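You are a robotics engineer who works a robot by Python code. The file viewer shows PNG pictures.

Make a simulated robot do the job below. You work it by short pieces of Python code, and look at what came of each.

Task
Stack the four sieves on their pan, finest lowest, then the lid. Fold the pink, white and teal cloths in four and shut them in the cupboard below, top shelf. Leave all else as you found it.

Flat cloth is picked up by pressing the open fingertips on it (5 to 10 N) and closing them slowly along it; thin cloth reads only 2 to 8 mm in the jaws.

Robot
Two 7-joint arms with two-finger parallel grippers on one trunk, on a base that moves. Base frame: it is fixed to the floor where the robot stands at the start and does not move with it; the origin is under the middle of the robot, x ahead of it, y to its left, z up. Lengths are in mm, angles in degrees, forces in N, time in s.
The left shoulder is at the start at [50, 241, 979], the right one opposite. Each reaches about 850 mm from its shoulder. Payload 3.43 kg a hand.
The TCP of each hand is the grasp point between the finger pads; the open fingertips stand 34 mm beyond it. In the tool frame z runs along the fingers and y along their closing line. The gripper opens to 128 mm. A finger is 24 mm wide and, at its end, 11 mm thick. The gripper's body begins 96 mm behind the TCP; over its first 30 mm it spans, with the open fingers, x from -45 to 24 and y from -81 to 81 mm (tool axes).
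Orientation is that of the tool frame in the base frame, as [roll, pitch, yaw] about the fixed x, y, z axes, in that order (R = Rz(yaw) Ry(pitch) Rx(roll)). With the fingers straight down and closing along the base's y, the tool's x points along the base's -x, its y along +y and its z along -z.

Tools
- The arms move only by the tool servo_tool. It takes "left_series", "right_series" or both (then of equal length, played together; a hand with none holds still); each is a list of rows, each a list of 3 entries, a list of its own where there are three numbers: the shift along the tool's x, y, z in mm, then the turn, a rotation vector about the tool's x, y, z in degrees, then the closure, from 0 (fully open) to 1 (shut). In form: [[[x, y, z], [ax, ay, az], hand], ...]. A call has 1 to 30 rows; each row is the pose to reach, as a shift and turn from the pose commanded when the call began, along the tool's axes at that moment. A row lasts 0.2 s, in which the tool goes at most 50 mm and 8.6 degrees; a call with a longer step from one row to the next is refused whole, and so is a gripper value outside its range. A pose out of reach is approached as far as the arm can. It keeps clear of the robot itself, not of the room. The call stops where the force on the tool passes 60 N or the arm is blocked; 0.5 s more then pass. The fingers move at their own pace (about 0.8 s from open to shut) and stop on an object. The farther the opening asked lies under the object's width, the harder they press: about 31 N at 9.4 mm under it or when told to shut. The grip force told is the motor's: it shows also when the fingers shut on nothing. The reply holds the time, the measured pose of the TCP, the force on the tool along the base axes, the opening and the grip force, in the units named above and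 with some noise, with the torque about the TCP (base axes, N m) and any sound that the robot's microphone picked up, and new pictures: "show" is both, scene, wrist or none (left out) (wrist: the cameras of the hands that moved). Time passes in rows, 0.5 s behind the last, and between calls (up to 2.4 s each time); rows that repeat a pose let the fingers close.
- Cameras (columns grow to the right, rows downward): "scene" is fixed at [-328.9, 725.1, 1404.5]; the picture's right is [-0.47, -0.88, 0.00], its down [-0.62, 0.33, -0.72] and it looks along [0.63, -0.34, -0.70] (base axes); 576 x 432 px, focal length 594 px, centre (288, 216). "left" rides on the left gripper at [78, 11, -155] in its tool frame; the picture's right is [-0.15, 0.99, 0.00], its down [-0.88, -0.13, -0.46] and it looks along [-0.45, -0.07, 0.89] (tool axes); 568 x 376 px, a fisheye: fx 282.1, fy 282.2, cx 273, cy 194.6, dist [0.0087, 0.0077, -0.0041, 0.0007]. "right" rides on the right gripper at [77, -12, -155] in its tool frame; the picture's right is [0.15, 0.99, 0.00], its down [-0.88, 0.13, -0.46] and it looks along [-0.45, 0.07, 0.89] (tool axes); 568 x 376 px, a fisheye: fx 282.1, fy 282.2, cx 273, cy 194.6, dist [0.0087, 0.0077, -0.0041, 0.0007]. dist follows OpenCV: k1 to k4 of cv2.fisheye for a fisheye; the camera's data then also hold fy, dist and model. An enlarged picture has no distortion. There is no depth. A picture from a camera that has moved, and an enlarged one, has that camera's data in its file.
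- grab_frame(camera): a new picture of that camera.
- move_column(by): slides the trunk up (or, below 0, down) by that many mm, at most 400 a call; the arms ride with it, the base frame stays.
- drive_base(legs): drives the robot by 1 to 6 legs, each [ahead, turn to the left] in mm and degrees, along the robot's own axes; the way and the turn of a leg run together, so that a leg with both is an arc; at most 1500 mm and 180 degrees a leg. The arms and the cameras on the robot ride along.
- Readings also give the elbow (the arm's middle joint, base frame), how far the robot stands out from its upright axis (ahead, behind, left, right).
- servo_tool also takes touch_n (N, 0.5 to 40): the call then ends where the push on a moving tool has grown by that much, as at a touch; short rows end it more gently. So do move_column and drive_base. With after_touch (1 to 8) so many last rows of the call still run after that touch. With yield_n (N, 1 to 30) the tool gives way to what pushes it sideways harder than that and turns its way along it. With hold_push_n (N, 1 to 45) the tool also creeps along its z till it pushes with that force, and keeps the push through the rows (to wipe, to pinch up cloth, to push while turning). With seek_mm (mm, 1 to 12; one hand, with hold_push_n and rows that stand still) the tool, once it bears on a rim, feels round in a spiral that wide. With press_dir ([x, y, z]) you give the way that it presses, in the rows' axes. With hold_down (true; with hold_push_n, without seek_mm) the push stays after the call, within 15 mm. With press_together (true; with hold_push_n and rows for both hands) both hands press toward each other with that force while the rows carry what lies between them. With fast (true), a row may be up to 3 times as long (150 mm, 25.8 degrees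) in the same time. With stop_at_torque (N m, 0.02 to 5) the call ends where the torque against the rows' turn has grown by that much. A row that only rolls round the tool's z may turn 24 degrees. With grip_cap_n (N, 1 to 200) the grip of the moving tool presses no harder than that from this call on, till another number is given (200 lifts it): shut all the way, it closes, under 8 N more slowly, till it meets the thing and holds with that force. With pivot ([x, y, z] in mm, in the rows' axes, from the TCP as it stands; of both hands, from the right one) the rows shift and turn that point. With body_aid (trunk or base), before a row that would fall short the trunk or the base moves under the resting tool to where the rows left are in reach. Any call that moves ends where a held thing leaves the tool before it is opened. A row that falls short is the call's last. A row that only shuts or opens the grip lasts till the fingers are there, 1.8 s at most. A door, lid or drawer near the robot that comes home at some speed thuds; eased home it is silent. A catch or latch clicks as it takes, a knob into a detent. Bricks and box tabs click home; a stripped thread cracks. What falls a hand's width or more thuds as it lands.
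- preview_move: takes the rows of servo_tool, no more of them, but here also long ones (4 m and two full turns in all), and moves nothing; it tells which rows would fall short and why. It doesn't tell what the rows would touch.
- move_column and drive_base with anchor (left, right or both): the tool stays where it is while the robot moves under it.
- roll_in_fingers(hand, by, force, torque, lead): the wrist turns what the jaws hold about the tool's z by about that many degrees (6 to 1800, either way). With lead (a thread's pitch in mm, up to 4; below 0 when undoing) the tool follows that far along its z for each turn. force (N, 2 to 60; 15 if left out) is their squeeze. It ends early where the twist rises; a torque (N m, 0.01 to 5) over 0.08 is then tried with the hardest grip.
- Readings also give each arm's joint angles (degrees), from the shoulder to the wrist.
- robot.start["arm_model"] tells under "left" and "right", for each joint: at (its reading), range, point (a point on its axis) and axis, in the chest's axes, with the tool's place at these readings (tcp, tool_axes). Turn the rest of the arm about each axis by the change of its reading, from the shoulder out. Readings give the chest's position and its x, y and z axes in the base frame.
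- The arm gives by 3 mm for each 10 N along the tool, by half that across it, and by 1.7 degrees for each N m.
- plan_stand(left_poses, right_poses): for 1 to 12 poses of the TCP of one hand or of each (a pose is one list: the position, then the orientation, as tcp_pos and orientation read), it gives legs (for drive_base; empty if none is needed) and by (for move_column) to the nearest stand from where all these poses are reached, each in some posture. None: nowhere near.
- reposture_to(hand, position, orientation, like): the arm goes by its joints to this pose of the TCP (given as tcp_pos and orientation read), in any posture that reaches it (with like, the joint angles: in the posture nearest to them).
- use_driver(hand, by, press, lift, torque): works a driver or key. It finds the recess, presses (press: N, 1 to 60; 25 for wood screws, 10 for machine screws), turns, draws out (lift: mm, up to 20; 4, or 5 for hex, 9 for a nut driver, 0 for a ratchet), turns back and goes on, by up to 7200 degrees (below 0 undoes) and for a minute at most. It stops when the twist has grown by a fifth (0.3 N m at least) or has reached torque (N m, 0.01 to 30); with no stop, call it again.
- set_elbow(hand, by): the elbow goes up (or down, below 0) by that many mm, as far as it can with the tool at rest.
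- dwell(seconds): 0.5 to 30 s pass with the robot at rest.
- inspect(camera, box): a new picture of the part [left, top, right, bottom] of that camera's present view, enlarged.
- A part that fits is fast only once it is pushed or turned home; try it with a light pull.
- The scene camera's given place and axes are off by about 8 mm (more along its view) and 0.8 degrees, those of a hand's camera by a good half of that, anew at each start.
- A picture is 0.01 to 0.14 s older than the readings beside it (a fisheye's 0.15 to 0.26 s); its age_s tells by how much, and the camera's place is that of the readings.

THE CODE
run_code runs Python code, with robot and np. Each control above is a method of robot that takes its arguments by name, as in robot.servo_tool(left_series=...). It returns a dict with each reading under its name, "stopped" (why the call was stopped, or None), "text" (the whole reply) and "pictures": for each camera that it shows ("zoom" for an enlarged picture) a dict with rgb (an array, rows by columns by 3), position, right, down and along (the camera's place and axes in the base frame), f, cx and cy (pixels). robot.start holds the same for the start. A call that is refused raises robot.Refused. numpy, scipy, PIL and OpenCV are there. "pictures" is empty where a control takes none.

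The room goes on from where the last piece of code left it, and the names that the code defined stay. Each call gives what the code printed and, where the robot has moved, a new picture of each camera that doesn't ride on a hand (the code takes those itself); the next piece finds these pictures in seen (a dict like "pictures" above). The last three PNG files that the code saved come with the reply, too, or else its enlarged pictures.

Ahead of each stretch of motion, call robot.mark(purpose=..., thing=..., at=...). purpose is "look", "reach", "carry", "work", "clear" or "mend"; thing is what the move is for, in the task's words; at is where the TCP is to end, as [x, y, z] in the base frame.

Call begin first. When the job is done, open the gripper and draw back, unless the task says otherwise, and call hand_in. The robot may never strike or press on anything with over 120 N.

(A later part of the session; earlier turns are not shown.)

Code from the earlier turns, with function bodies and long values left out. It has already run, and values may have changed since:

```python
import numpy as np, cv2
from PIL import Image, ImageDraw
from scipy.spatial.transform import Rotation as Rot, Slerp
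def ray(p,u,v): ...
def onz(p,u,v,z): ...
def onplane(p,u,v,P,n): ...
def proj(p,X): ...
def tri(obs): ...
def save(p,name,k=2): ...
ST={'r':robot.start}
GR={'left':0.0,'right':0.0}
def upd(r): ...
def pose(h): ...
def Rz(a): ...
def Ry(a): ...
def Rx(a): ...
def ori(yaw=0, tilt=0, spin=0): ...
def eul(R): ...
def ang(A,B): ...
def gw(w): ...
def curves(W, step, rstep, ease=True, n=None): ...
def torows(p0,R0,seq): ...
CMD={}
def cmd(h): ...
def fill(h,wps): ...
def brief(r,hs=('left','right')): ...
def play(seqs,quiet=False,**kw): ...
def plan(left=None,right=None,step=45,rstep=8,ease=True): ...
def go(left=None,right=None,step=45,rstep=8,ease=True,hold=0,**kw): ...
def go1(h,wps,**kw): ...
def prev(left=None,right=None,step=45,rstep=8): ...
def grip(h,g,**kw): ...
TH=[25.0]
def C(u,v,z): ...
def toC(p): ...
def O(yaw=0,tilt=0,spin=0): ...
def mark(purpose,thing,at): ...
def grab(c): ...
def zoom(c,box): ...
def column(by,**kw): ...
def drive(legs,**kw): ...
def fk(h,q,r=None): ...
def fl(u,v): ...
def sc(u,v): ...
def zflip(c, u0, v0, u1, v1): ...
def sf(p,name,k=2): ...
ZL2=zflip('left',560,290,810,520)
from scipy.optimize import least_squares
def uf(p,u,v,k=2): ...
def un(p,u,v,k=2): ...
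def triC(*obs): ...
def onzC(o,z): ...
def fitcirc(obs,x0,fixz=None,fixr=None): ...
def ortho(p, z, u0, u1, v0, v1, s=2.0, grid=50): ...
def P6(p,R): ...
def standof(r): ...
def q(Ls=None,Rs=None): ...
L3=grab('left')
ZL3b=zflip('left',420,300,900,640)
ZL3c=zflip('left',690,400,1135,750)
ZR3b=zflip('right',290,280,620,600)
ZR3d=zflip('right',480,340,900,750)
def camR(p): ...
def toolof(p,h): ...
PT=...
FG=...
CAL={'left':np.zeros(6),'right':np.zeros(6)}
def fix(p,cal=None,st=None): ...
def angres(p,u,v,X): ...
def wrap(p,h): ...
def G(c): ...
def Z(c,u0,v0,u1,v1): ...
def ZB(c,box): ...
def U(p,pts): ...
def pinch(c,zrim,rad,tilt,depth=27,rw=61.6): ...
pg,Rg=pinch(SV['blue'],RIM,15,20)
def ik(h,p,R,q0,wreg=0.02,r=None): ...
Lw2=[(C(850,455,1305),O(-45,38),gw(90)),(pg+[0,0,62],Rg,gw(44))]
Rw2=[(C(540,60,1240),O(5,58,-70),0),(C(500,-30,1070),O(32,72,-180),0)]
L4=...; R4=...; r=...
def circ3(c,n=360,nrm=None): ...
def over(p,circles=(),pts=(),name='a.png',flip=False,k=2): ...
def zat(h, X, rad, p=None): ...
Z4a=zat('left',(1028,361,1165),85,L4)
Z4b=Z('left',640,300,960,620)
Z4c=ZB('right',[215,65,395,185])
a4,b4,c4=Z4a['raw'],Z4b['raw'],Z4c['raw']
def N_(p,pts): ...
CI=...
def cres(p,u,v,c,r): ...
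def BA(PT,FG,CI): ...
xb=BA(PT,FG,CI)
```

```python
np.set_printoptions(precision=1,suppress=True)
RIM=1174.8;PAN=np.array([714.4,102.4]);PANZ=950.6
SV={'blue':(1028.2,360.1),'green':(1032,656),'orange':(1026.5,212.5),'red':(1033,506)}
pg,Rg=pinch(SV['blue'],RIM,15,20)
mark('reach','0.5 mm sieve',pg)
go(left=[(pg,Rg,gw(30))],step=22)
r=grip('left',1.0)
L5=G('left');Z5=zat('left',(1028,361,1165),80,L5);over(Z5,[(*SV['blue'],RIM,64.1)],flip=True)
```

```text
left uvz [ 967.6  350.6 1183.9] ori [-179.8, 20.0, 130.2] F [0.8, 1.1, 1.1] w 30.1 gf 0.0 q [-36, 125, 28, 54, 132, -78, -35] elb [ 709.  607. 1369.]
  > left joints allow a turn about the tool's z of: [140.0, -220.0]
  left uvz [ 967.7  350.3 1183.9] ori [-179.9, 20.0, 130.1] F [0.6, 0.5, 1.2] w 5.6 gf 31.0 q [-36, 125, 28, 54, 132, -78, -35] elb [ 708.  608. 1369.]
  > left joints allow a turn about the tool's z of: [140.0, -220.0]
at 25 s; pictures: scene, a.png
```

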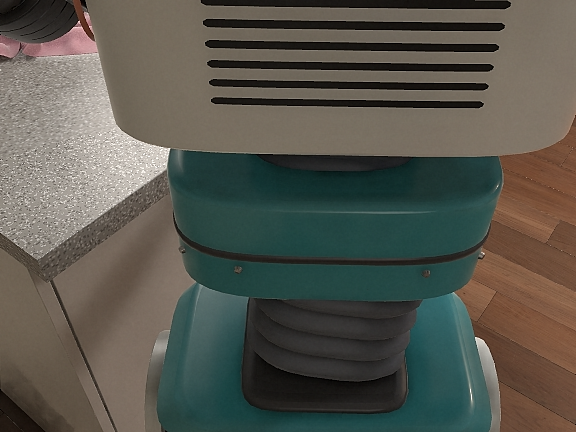

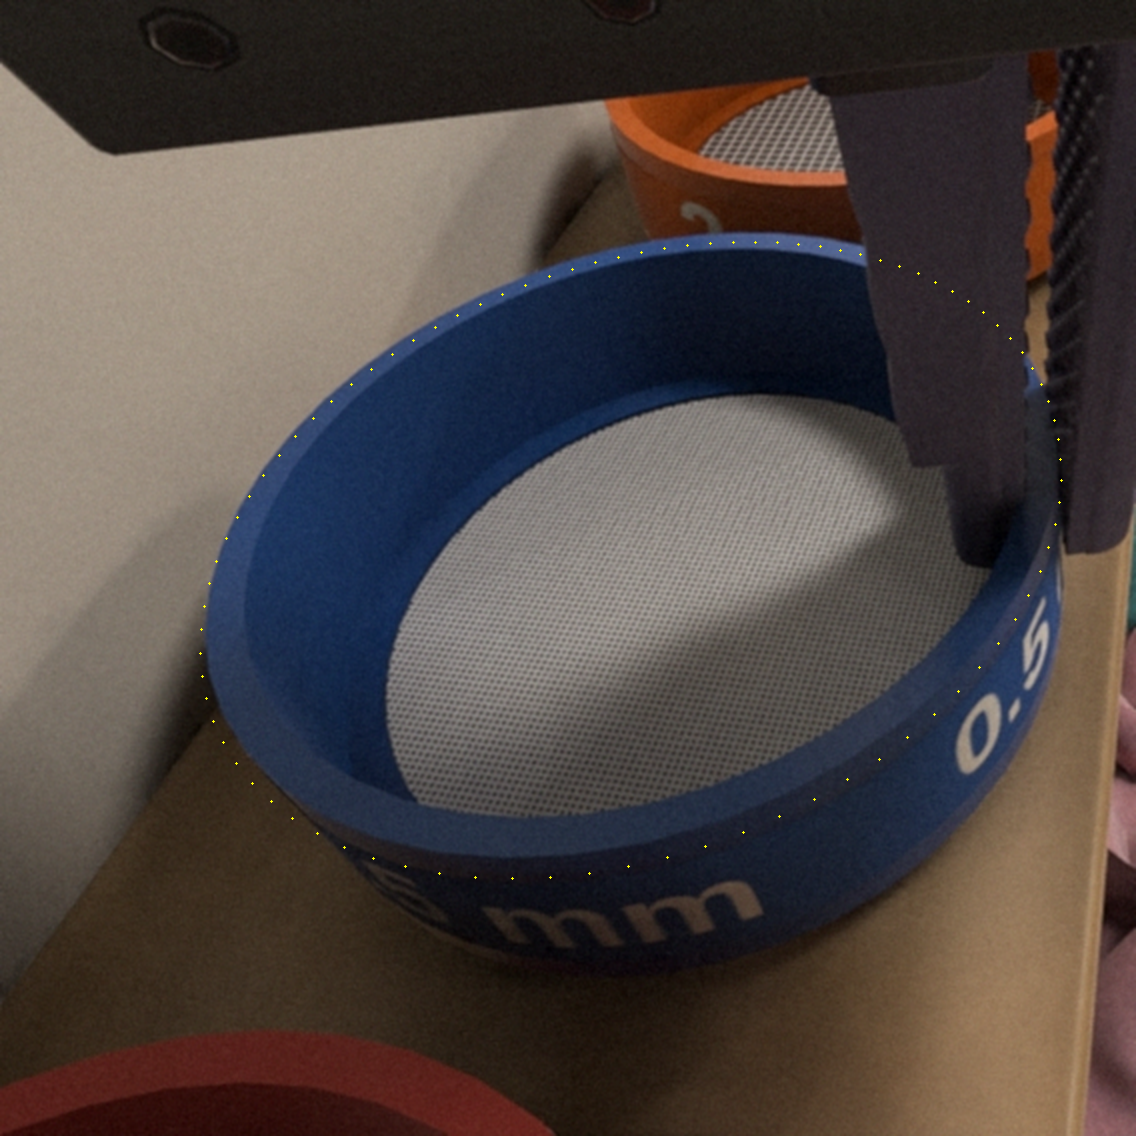

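```python
cb=fitcirc(U(Z5,[(207,630),(240,505),(330,395),(450,309),(600,252),(740,233),(850,241),(940,685),(850,757),(750,808),(640,843),(520,857),(420,845)]),[1028,358,1175,64],fixz=RIM,fixr=64.1);print(cb)
def carry_way(c0,R0,p0,top,R1):
    off=R0.T@(C(*c0)-p0)   # rim centre in the tool
    sl=Slerp([0,1],Rot.from_matrix([R0,R1]))
    def at(c,s): R=sl(s).as_matrix();return (C(*c)-R@off,R)
    c0=np.array(c0);top=np.array(top)
    mid=np.array([850,c0[1]+(top[1]-c0[1])*0.3,c0[2]+22])
    return off,[at(c0+[-6,0,18],0),at([945,c0[1]+(top[1]-c0[1])*0.08,c0[2]+30],0.1),at(mid,0.4),at(top+[18,max(25,0.2*(c0[1]-top[1])),min(60,max(25,(c0[2]-top[2])*0.4))],0.9),at(top,1)]
p0,R0_=pose('left')
off,way=carry_way(cb[0][:3],R0_,p0,[*PAN,PANZ+46+14],R0_)
prev(left=way)
mark('carry','0.5 mm sieve',way[-1][0])
r=go(left=way,step=38)
def lookpan(z):
    global ZA,ZBb,ca
    p,R=pose('left');ca=toC(p+R@off)
    ZA=zat('left',(ca[0],ca[1],ca[2]-15),85);over(ZA,[(*ca,64.1),(*PAN,z,64.1)],flip=True)
    ZBb=zat('right',(ca[0],ca[1],ca[2]-40),85);over(ZBb,[(*ca,64.1),(*PAN,z,64.1),(ca[0],ca[1],ca[2]-46,58)],name='b.png');print(ca)
lookpan(PANZ)
```

```text
(array([1029. ,  357.5, 1174.8,   64.1]), 0.67)
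13 rows: every row is in reach
  left uvz [ 654.    97.3 1020.5] ori [-179.6, 20.0, 130.2] F [1.2, 0.2, 0.4] w 5.6 gf 31.0 q [-66, 146, 59, 95, 95, -56, 39] elb [ 707.  455. 1327.]
  > left joints allow a turn about the tool's z of: [0.0, 0.0]
[ 715.2  104.5 1011.1]
at 29 s; pictures: scene, a.png, b.png
```

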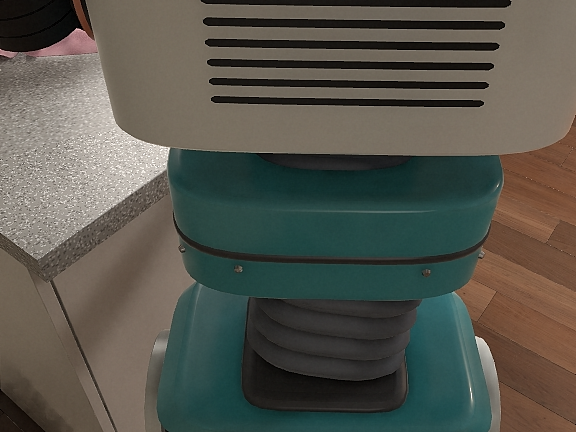

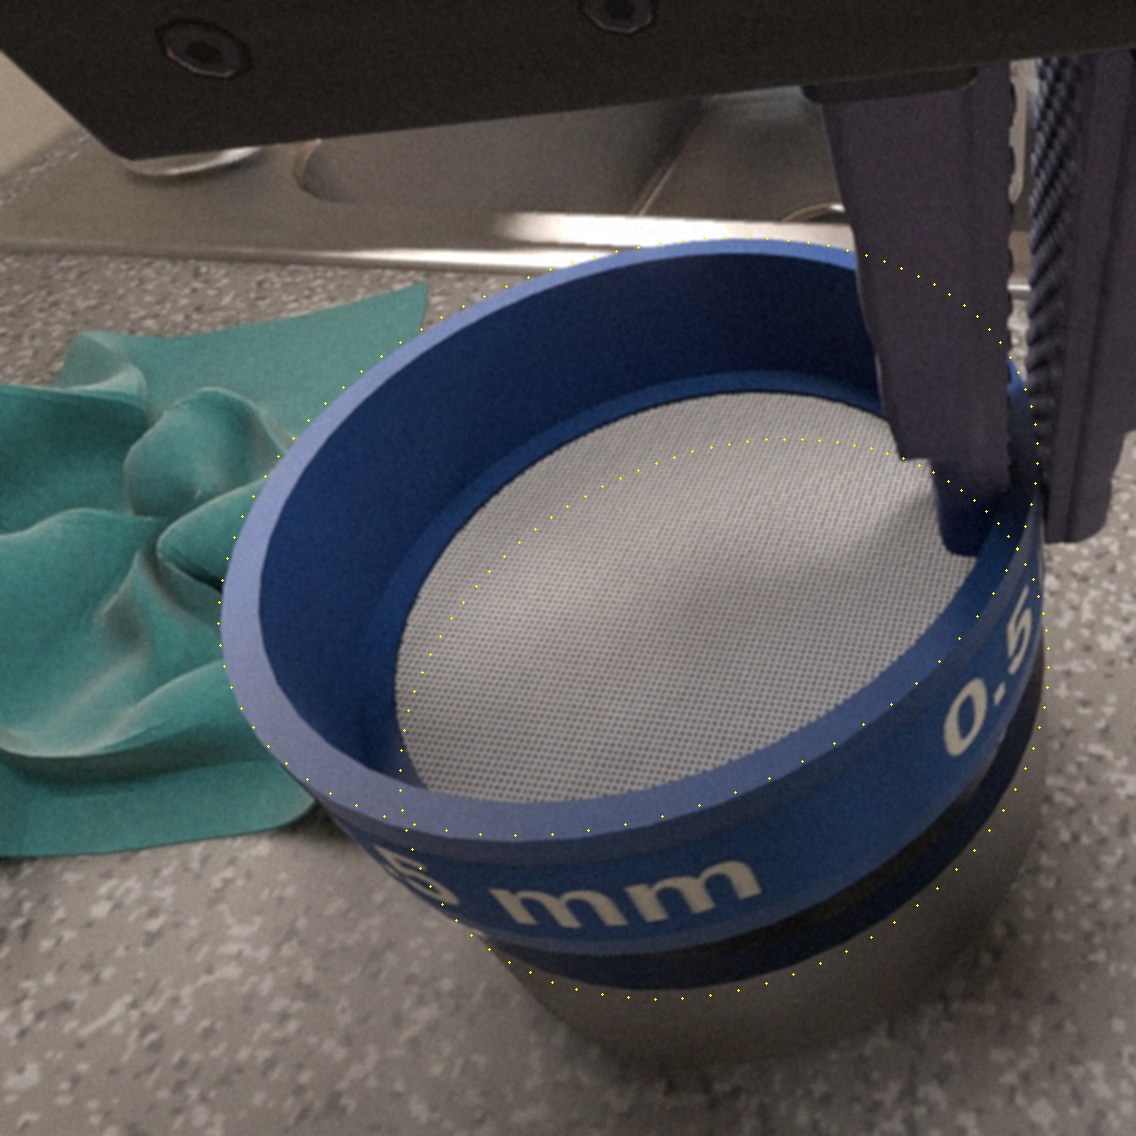

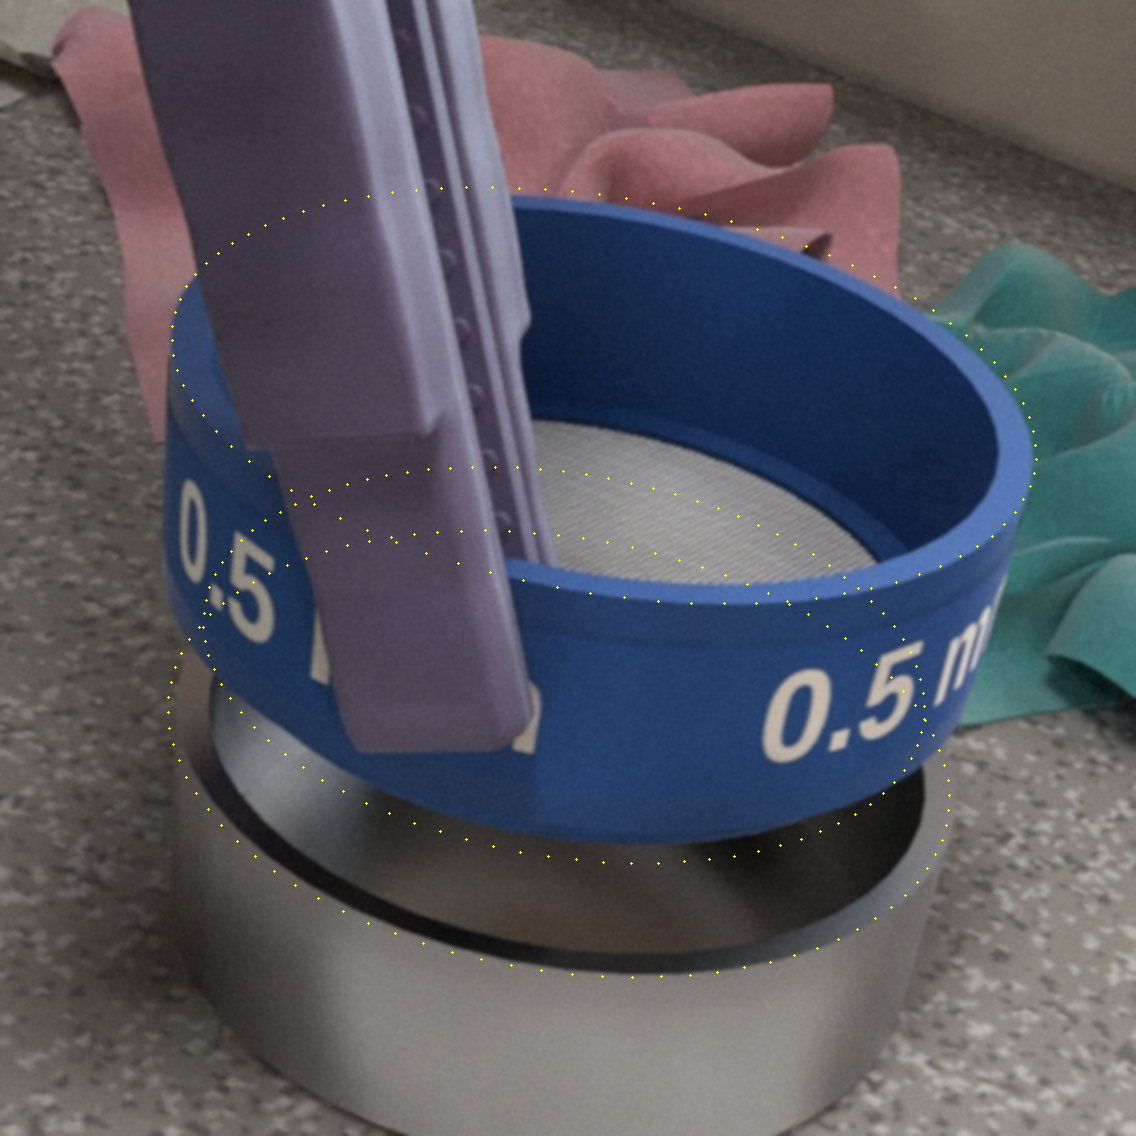

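```python
def fit5(obs,x0,r=64.1,tilt=True,fixz=None):
    def full(x): return [x[0],x[1],x[2] if fixz is None else fixz,r,x[3] if tilt else 0,x[4] if tilt else 0]
    def res(x):
        P=circ3(full(x),2000);out=[];cache={}
        for p,a,b in obs:
            if id(p) not in cache: cache[id(p)]=proj(p,P)
            Q=cache[id(p)];d=np.linalg.norm(Q-[a,b],axis=1);i=min(d.argmin(),1998);e=Q[i+1]-Q[i];e/=np.linalg.norm(e)
            out.append(e[0]*(b-Q[i,1])-e[1]*(a-Q[i,0]))
        return np.r_[out,0.01*(x-np.r_[x0[:3],0,0])]
    s=least_squares(res,np.r_[x0[:3],0.01,0.01],diff_step=None,x_scale=1,loss='soft_l1',jac=lambda x:np.stack([(res(x+0.05*e)-res(x-0.05*e))/0.1 for e in np.eye(5)],1))
    return np.array(full(s.x)),round(float(np.sqrt(np.mean(s.fun**2))),2)
oL=U(ZA,[(221,620),(250,505),(330,402),(450,316),(600,257),(740,239),(850,248),(940,660),(850,733),(750,787),(640,824),(520,840),(420,829)])
oR=N_(ZBb,[(520,196),(640,205),(760,236),(880,286),(980,355),(1033,455),(980,545),(860,590),(740,604),(600,592),(520,578)])
print(fit5(oL+oR,ca),fit5(oL,ca),fit5(oR,ca,tilt=False))
pL=U(ZA,[(520,960),(660,989),(800,962),(900,907),(990,812)])
pR=N_(ZBb,[(171,715),(200,795),(300,882),(440,945),(620,974),(780,956),(900,897),(951,800)])
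print(fit5(pL+pR,[*PAN,PANZ],tilt=False),fit5(pR,[*PAN,PANZ],tilt=False,fixz=PANZ))
print('inner',fitcirc(N_(ZBb,[(209,700),(240,783),(330,866),(460,927),(620,953),(770,938),(880,885),(924,800)]),[714,102,950,59],fixz=PANZ))
p,R=pose('left')
prev(left=[(p+C(-0.8,-2,-22),R)],step=6)
```

```text
(array([ 715.2,  104.7, 1010.7,   64.1,   -0.2,    0.5]), 0.55) (array([ 715. ,  104.9, 1011.1,   64.1,   -0.1,    0.7]), 0.43) (array([ 722.6,  107.7, 1006.8,   64.1,    0. ,    0. ]), 0.44)
(array([714. , 101.7, 952. ,  64.1,   0. ,   0. ]), 1.07) (array([715.3, 102.7, 950.6,  64.1,   0. ,   0. ]), 0.3)
inner (array([715.9, 101.6, 950.6,  58.8]), 0.98)
5 rows: left hand would fall short: row 1, 2, 3, 4, 5 (row 1: joint 1, 2 at its end (1 is at the shoulder); short by 4.0 mm and 0.0 degrees; another posture of the arm reaches the last pose; with body_aid the robot looks for a place from which the rows are in reach)
at 29 s; pictures: scene
```

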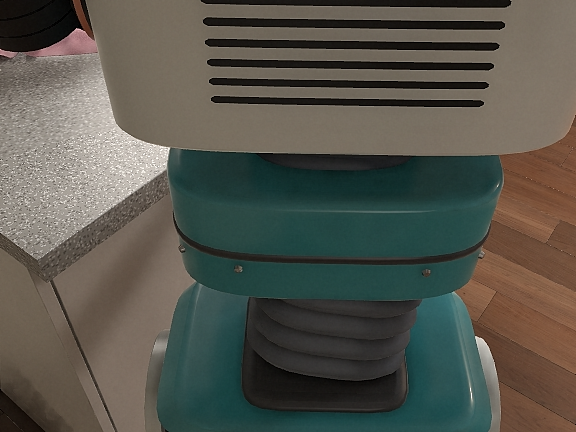

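```python
p,R=pose('left');cs=np.array([715.2,104.7,1010.7]);off=R.T@(C(*cs)-p)
PAN=np.array([714.8,102.4])
def seat(z,dyaw,R=R,lev=(0.2,-0.5)):
    R1=Rz(dyaw)@Rot.from_rotvec(np.radians(C(lev[0],lev[1],0))).as_matrix()@R
    return (C(*PAN,z)-R1@off,R1)
for d in (-8,-15,-25,15):
    print(d);prev(left=[seat(1001,d),seat(987,d)],step=8)
```

```text
-8
5 rows: every row is in reach
-15
6 rows: every row is in reach
-25
8 rows: every row is in reach
15
6 rows: left hand would fall short: row 1, 2, 3, 4, 5, 6 (row 1: joint 1, 2 at its end (1 is at the shoulder); short by 6.0 mm and 2.0 degrees; another posture of the arm reaches the last pose; with body_aid the robot looks for a place from which the rows are in reach)
at 29 s; pictures: scene
```

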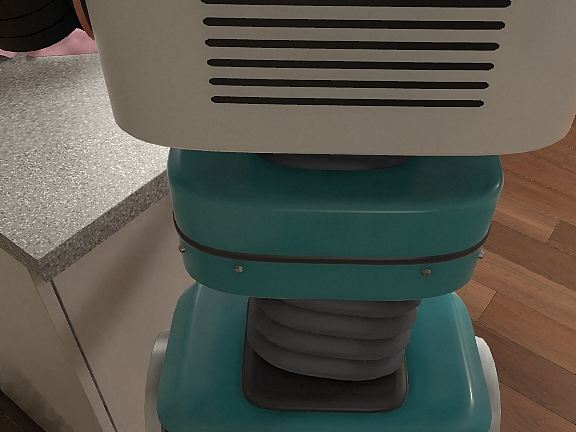

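```python
CMD.pop('left',None)
tg=seat(1003,-15)
mark('carry','0.5 mm sieve',seat(990.6,-15)[0])
r=go(left=[tg],step=10,rstep=5)
p,R=pose('left');print('centre',toC(p+R@off),'tilt',ang(R,tg[1]))
CMD.pop('left',None)
r=go(left=[seat(999,-15,R=Rz(15)@tg[1],lev=(0,0)),seat(985,-15,R=Rz(15)@tg[1],lev=(0,0))],step=3,touch_n=6,ease=False)
lookpan(PANZ)
```

```text
left uvz [ 653.1  108.6 1011.4] ori [179.4, 19.7, 114.8] F [2.9, 0.3, 1.4] w 5.6 gf 31.4 q [-66, 143, 58, 96, 100, -53, 19] elb [ 713.  469. 1322.]
  > left joints allow a turn about the tool's z of: [190.0, -150.0]
centre [ 714.2   99.8 1002.6] tilt 0.47346628977126626
  left uvz [653.3 110.9 995.9] ori [179.7, 19.9, 115.0] F [-2.0, -1.9, 1.7] w 5.6 gf 31.4 q [-67, 144, 55, 96, 99, -50, 20] elb [ 713.  467. 1320.]
  > left joints allow a turn about the tool's z of: [190.0, -150.0]
[714.4 102.2 986.8]
at 32 s; pictures: scene, a.png, b.png
```

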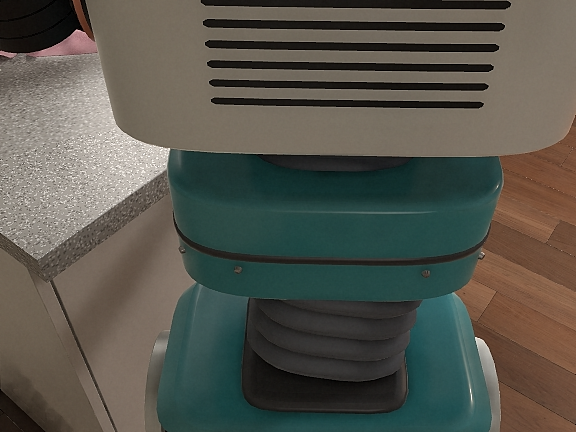

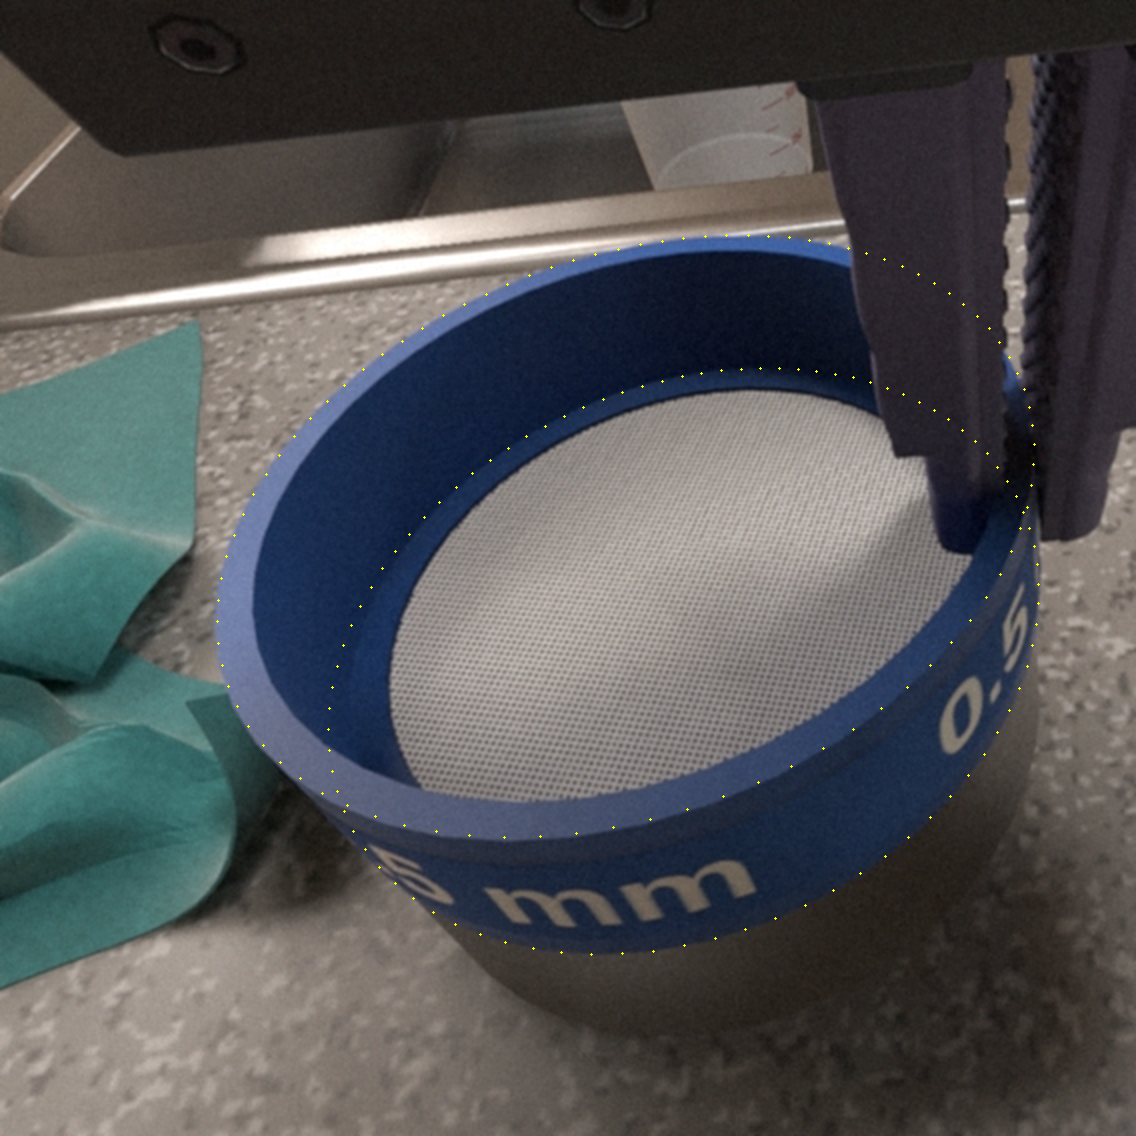

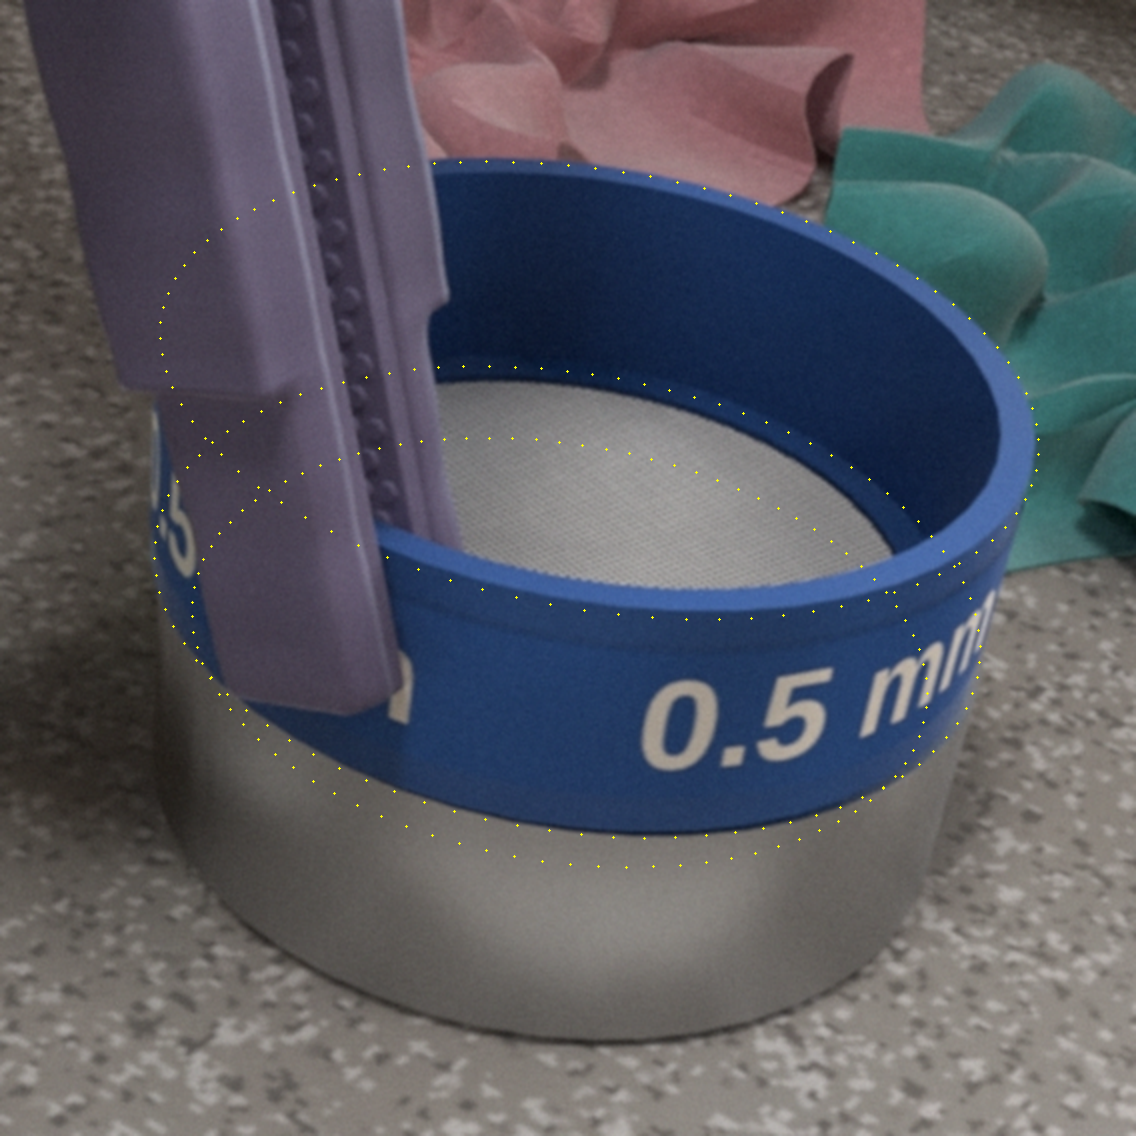

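```python
CMD.pop('left',None)
def release_and_go(nxt,thing,via):
    p,R=pose('left')
    mark('clear',thing[0],p+[0,0,60])
    S={'left':[(p,R,gw(34))]*2}
    GR['left']=gw(34);CMD['left']=(p,R)
    way=[(p+[0,0,55],R,gw(36))]+via+[nxt]
    play(S,quiet=True)
    mark('reach',thing[1],nxt[0])
    return go(left=way)
pg,Rg=pinch(SV['green'],RIM,15,20)
p,R=pose('left')
via=[(C(720,230,1170),O(-85,20),gw(44)),(C(860,480,1262),O(-78,20),gw(44))]
nxt=(pg+[0,0,55],Rg,gw(44))
r=prev(left=[(p+[0,0,55],R)]+via+[nxt,(pg,Rg)])
if 'every row' in r['text']:
    release_and_go(nxt,('0.5 mm sieve','1 mm sieve'),via)
    Z4a=zat('left',(*SV['green'],1165),85);over(Z4a,[(*SV['green'],RIM,64.1)],flip=True)
    ZBb=zat('right',(*PAN,960),85);over(ZBb,[(*PAN,986.6,64.1),(*PAN,PANZ,64.1)],name='b.png')
```

```text
20 rows: every row is in reach
  left uvz [ 972.3  648.6 1234.2] ori [-179.6, 20.1, 130.0] F [-3.6, -1.4, -1.2] w 43.7 gf 0.0 q [1, 105, 24, 38, 100, -110, -62] elb [ 686.  727. 1319.]
  > left joints allow a turn about the tool's z of: [110.0, -230.0]
at 38 s; pictures: scene, a.png, b.png
```

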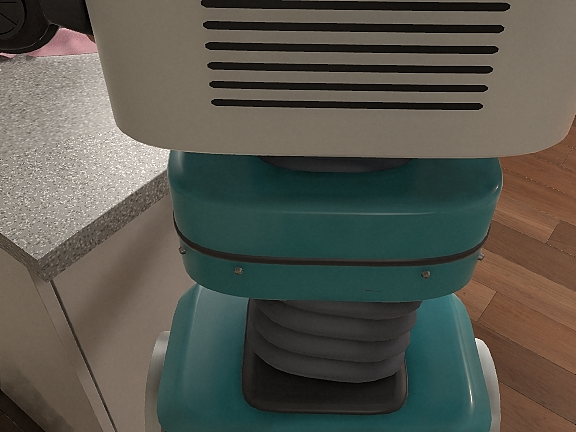

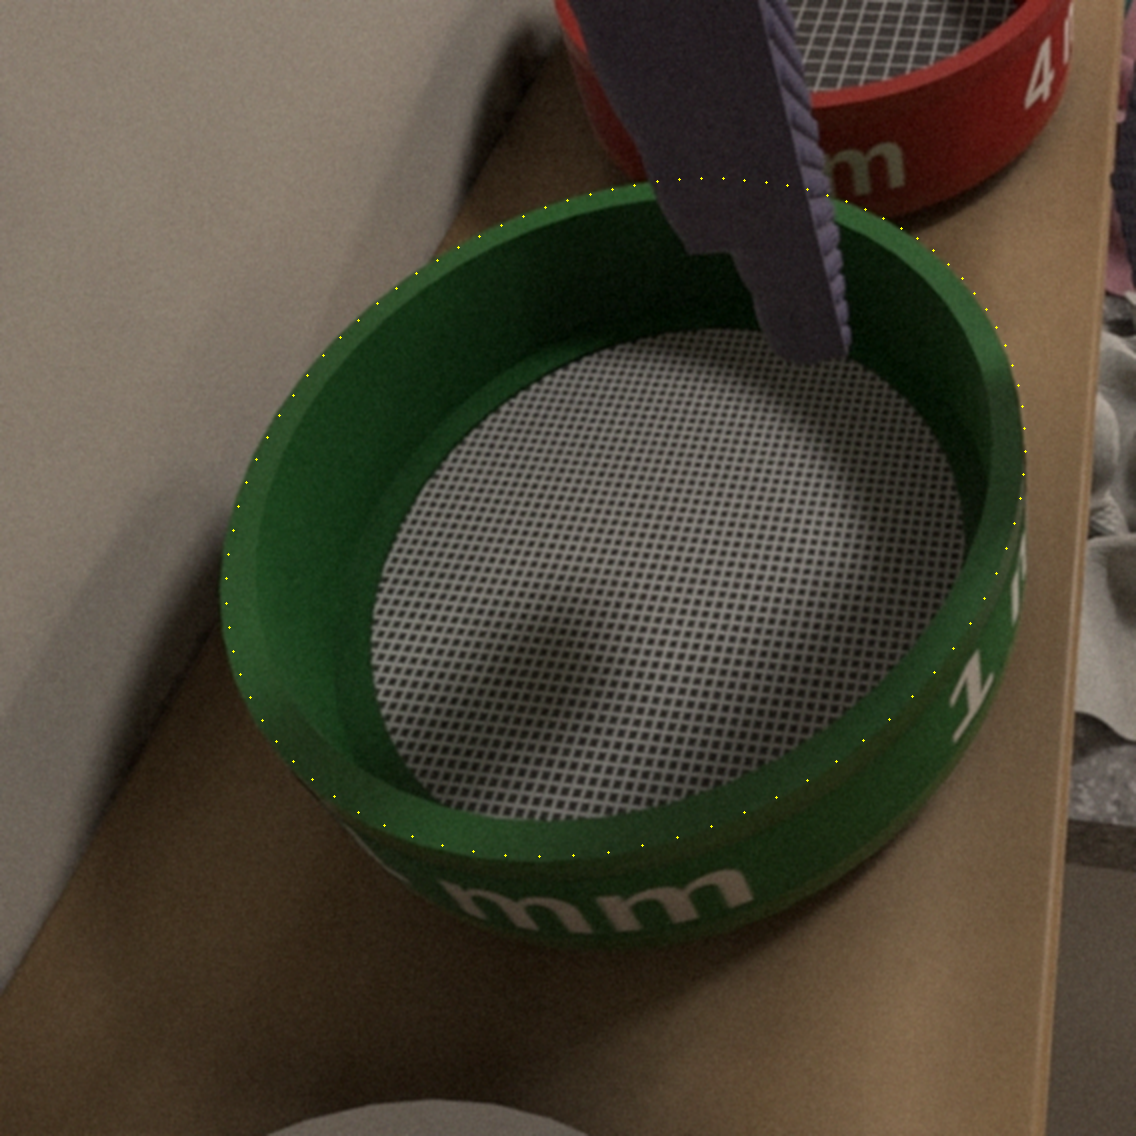

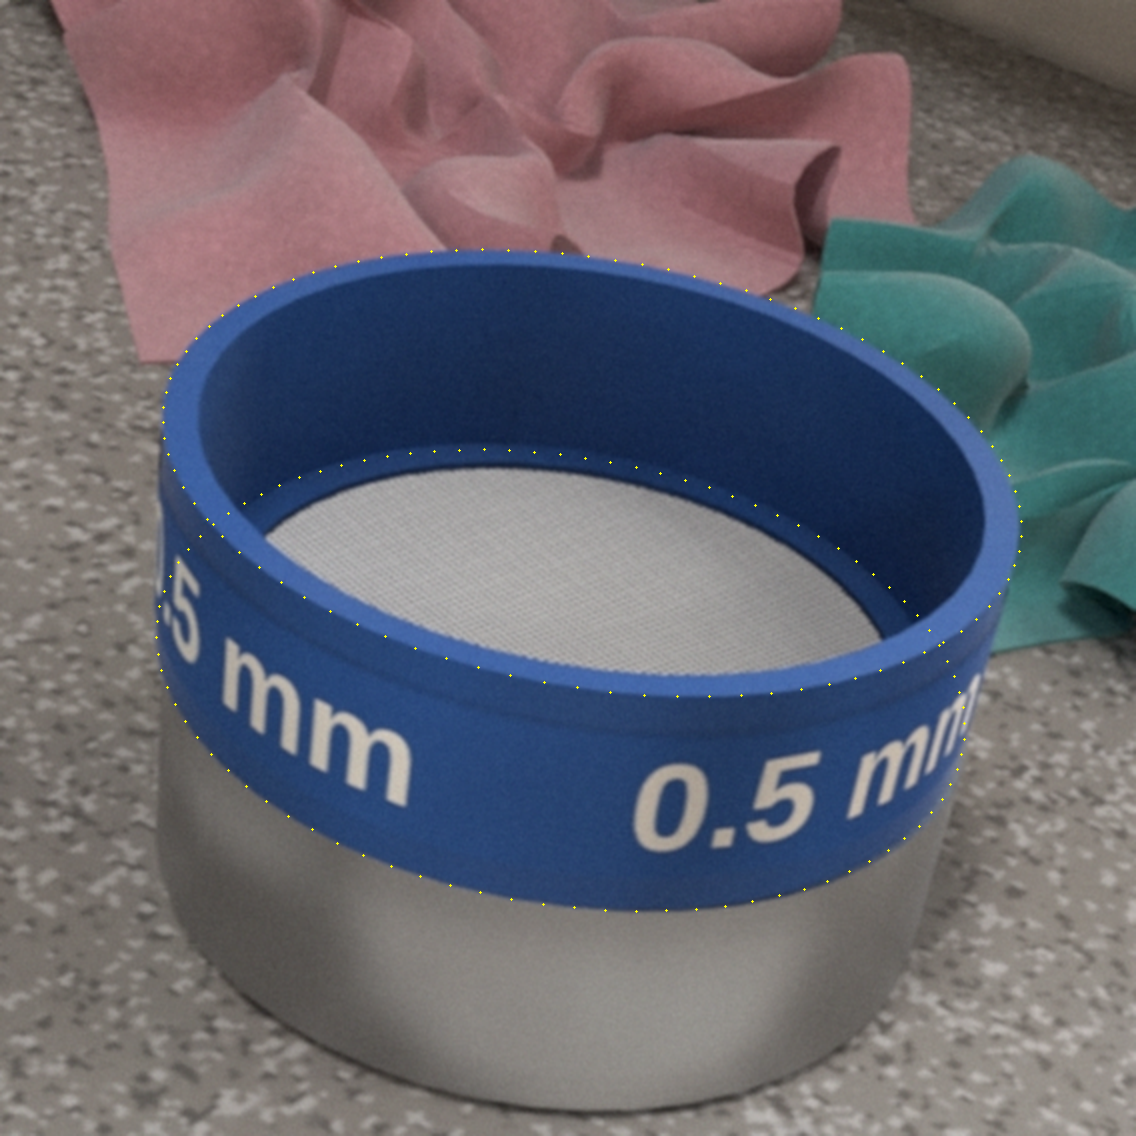

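```python
off_blue=off.copy()
def pick(name,rad,tilt,dt=-2.5):
    pg,Rg=pinch(SV[name],RIM,rad,tilt,depth=26)
    et=C(np.sin(np.radians(rad)),-np.cos(np.radians(rad)),0)
    pg=pg+et*dt
    mark('reach',name+' sieve',pg)
    go(left=[(pg,Rg,gw(30))],step=22,quiet=True)
    return grip('left',1.0)
SV['green']=(1032.4,656.5)
r=pick('green',15,20)
p0,R0_=pose('left')
Rp=Rz(-15)@R0_
off,way=carry_way([*SV['green'],RIM],R0_,p0,[*PAN,986.6+46+8],Rp)
r=prev(left=way)
if 'every row' in r['text'] and 3<ST['r']['left_gripper_width']<10:
    mark('carry','1 mm sieve',way[-1][0])
    r=go(left=way,step=40)
    lookpan(986.6)
```

```text
left uvz [ 971.9  651.2 1180. ] ori [-179.9, 20.3, 130.0] F [-2.1, 0.1, -1.7] w 5.3 gf 30.9 q [21, 90, 22, 50, 79, -114, -59] elb [ 694.  738. 1246.]
  > left joints allow a turn about the tool's z of: [110.0, -230.0]
17 rows: every row is in reach
  left uvz [ 654.9  113.8 1044.1] ori [-179.6, 20.7, 115.4] F [-1.3, -0.2, -1.2] w 5.3 gf 31.0 q [67, 35, -52, 97, 68, -95, 15] elb [ 713.  465. 1141.]
  > left joints allow a turn about the tool's z of: [190.0, -170.0]
[ 714.7  103.5 1038.7]
at 45 s; pictures: scene, a.png, b.png
```

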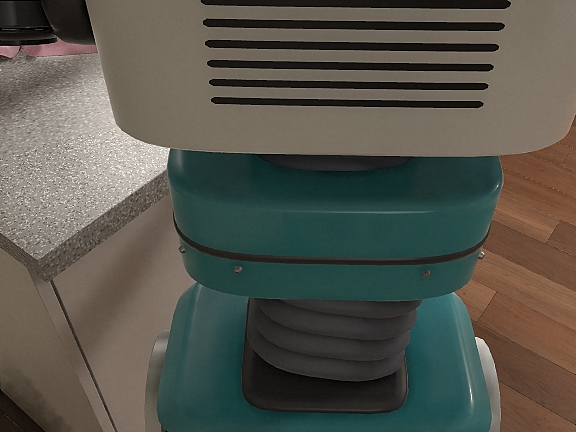

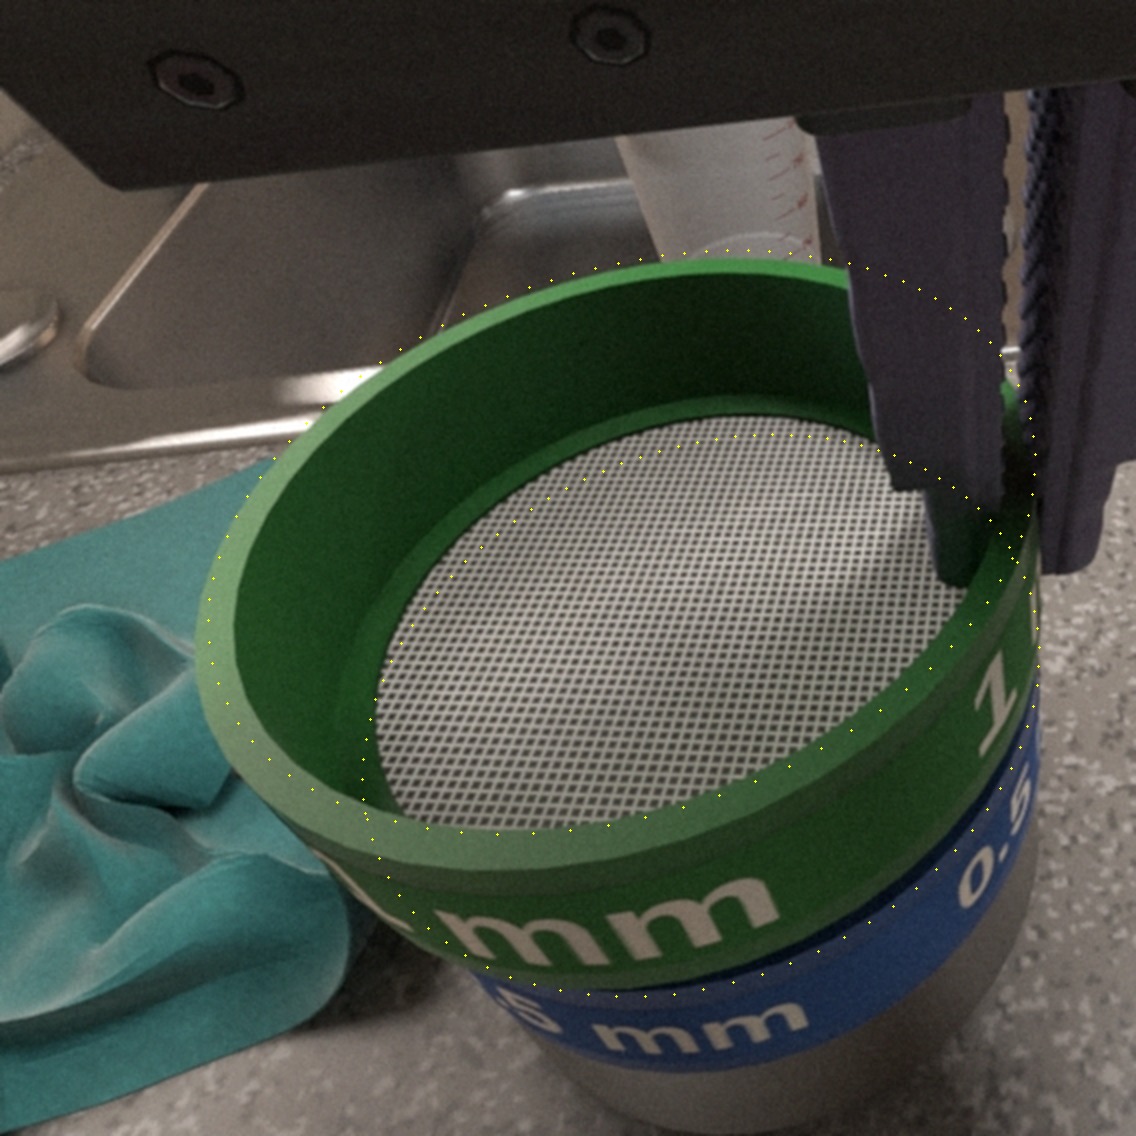

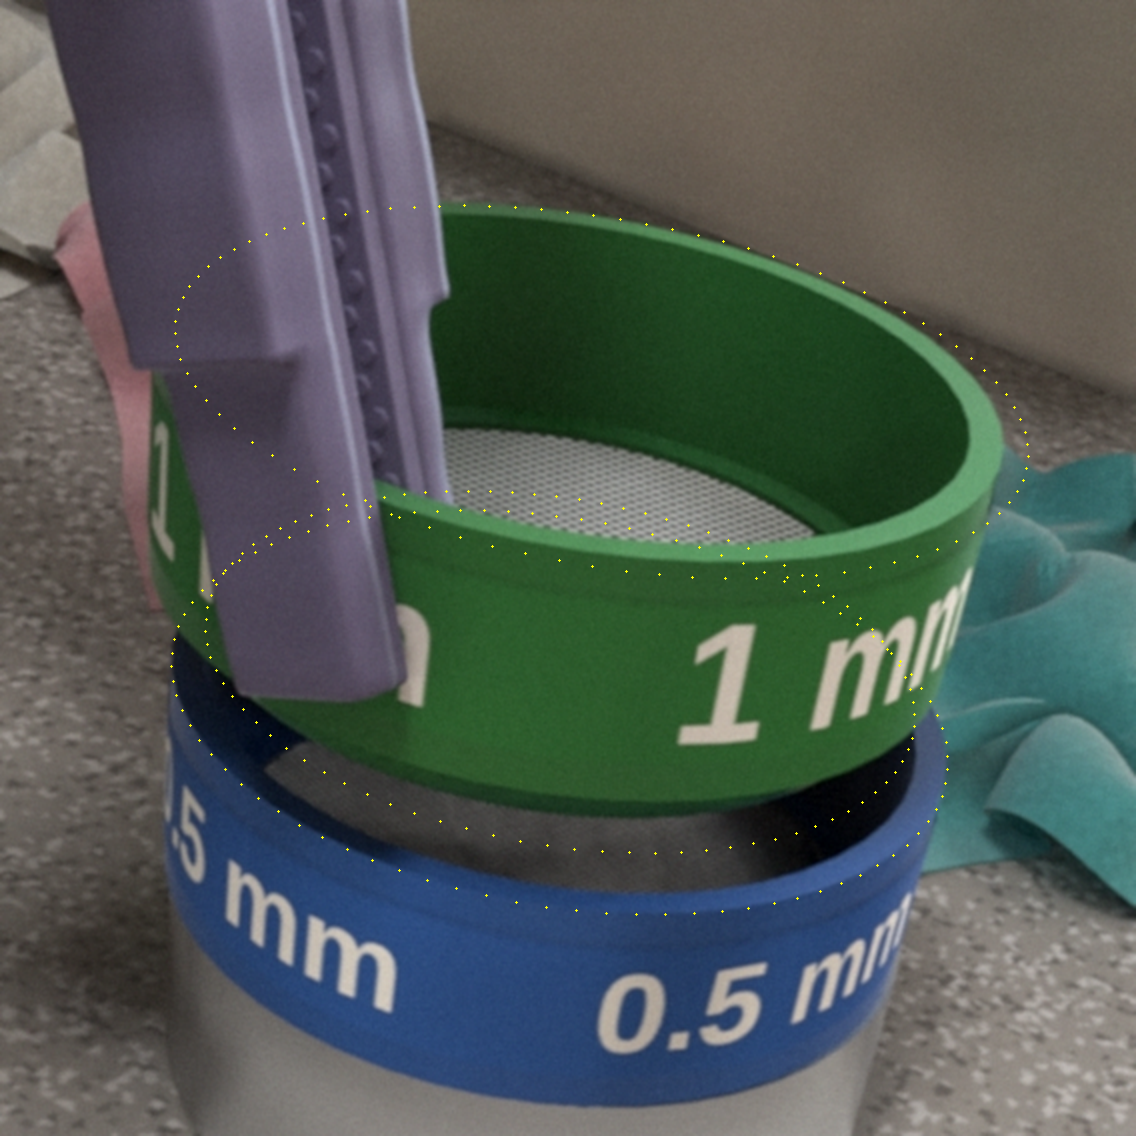

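```python
oL=U(ZA,[(196,650),(230,525),(320,417),(440,332),(580,279),(720,258),(840,267),(940,690),(850,763),(750,815),(640,853),(510,869),(400,861)])
oR=N_(ZBb,[(450,203),(560,209),(680,229),(800,270),(920,335),(1003,440),(950,515),(850,551),(720,562),(580,549),(450,521)])
cf,e=fit5(oL+oR,ca);print(cf,e)
def seatit(cf,zseat,thing):
    global off
    p,R=pose('left');off=R.T@(C(*cf[:3])-p)
    R1=Rot.from_rotvec(np.radians(C(-cf[4],-cf[5],0))).as_matrix()@R
    f=lambda z:(C(*PAN,z)-R1@off,R1)
    mark('carry',thing,f(zseat)[0])
    CMD.pop('left',None)
    a=f(min(cf[2],zseat+13))
    S=[a,a]+[f(z) for z in np.arange(min(cf[2],zseat+13)-3,zseat-3,-3)]+[f(zseat-3)]
    r=play({'left':[(p,R,1.0) for p,R in S]},touch_n=7)
    lookpan(zseat-36)
if e<1.2 and np.linalg.norm(cf[:2]-PAN)<9: seatit(cf,1022.6,'1 mm sieve')
```

```text
[ 714.8  107.9 1038.8   64.1   -0.6    0.4] 0.89
STOPPED: stopped in row 8 (left hand): the force on the tool changed by as much as was asked; the commanded pose now lies on the row's line, as far along as the tool got
  left uvz [ 655.3  108.3 1027.7] ori [179.7, 20.2, 114.7] F [-1.9, 0.7, 1.2] w 5.3 gf 31.5 q [66, 34, -53, 95, 66, -94, 14] elb [ 711.  462. 1135.]
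  > left joints allow a turn about the tool's z of: [190.0, -170.0]
  > stopped in row 8 (left hand): the force on the tool changed by as much as was asked; the commanded pose now lies on the row's line, as far along as the tool got
[ 715.2  102.  1023. ]
at 47 s; pictures: scene, a.png, b.png
```

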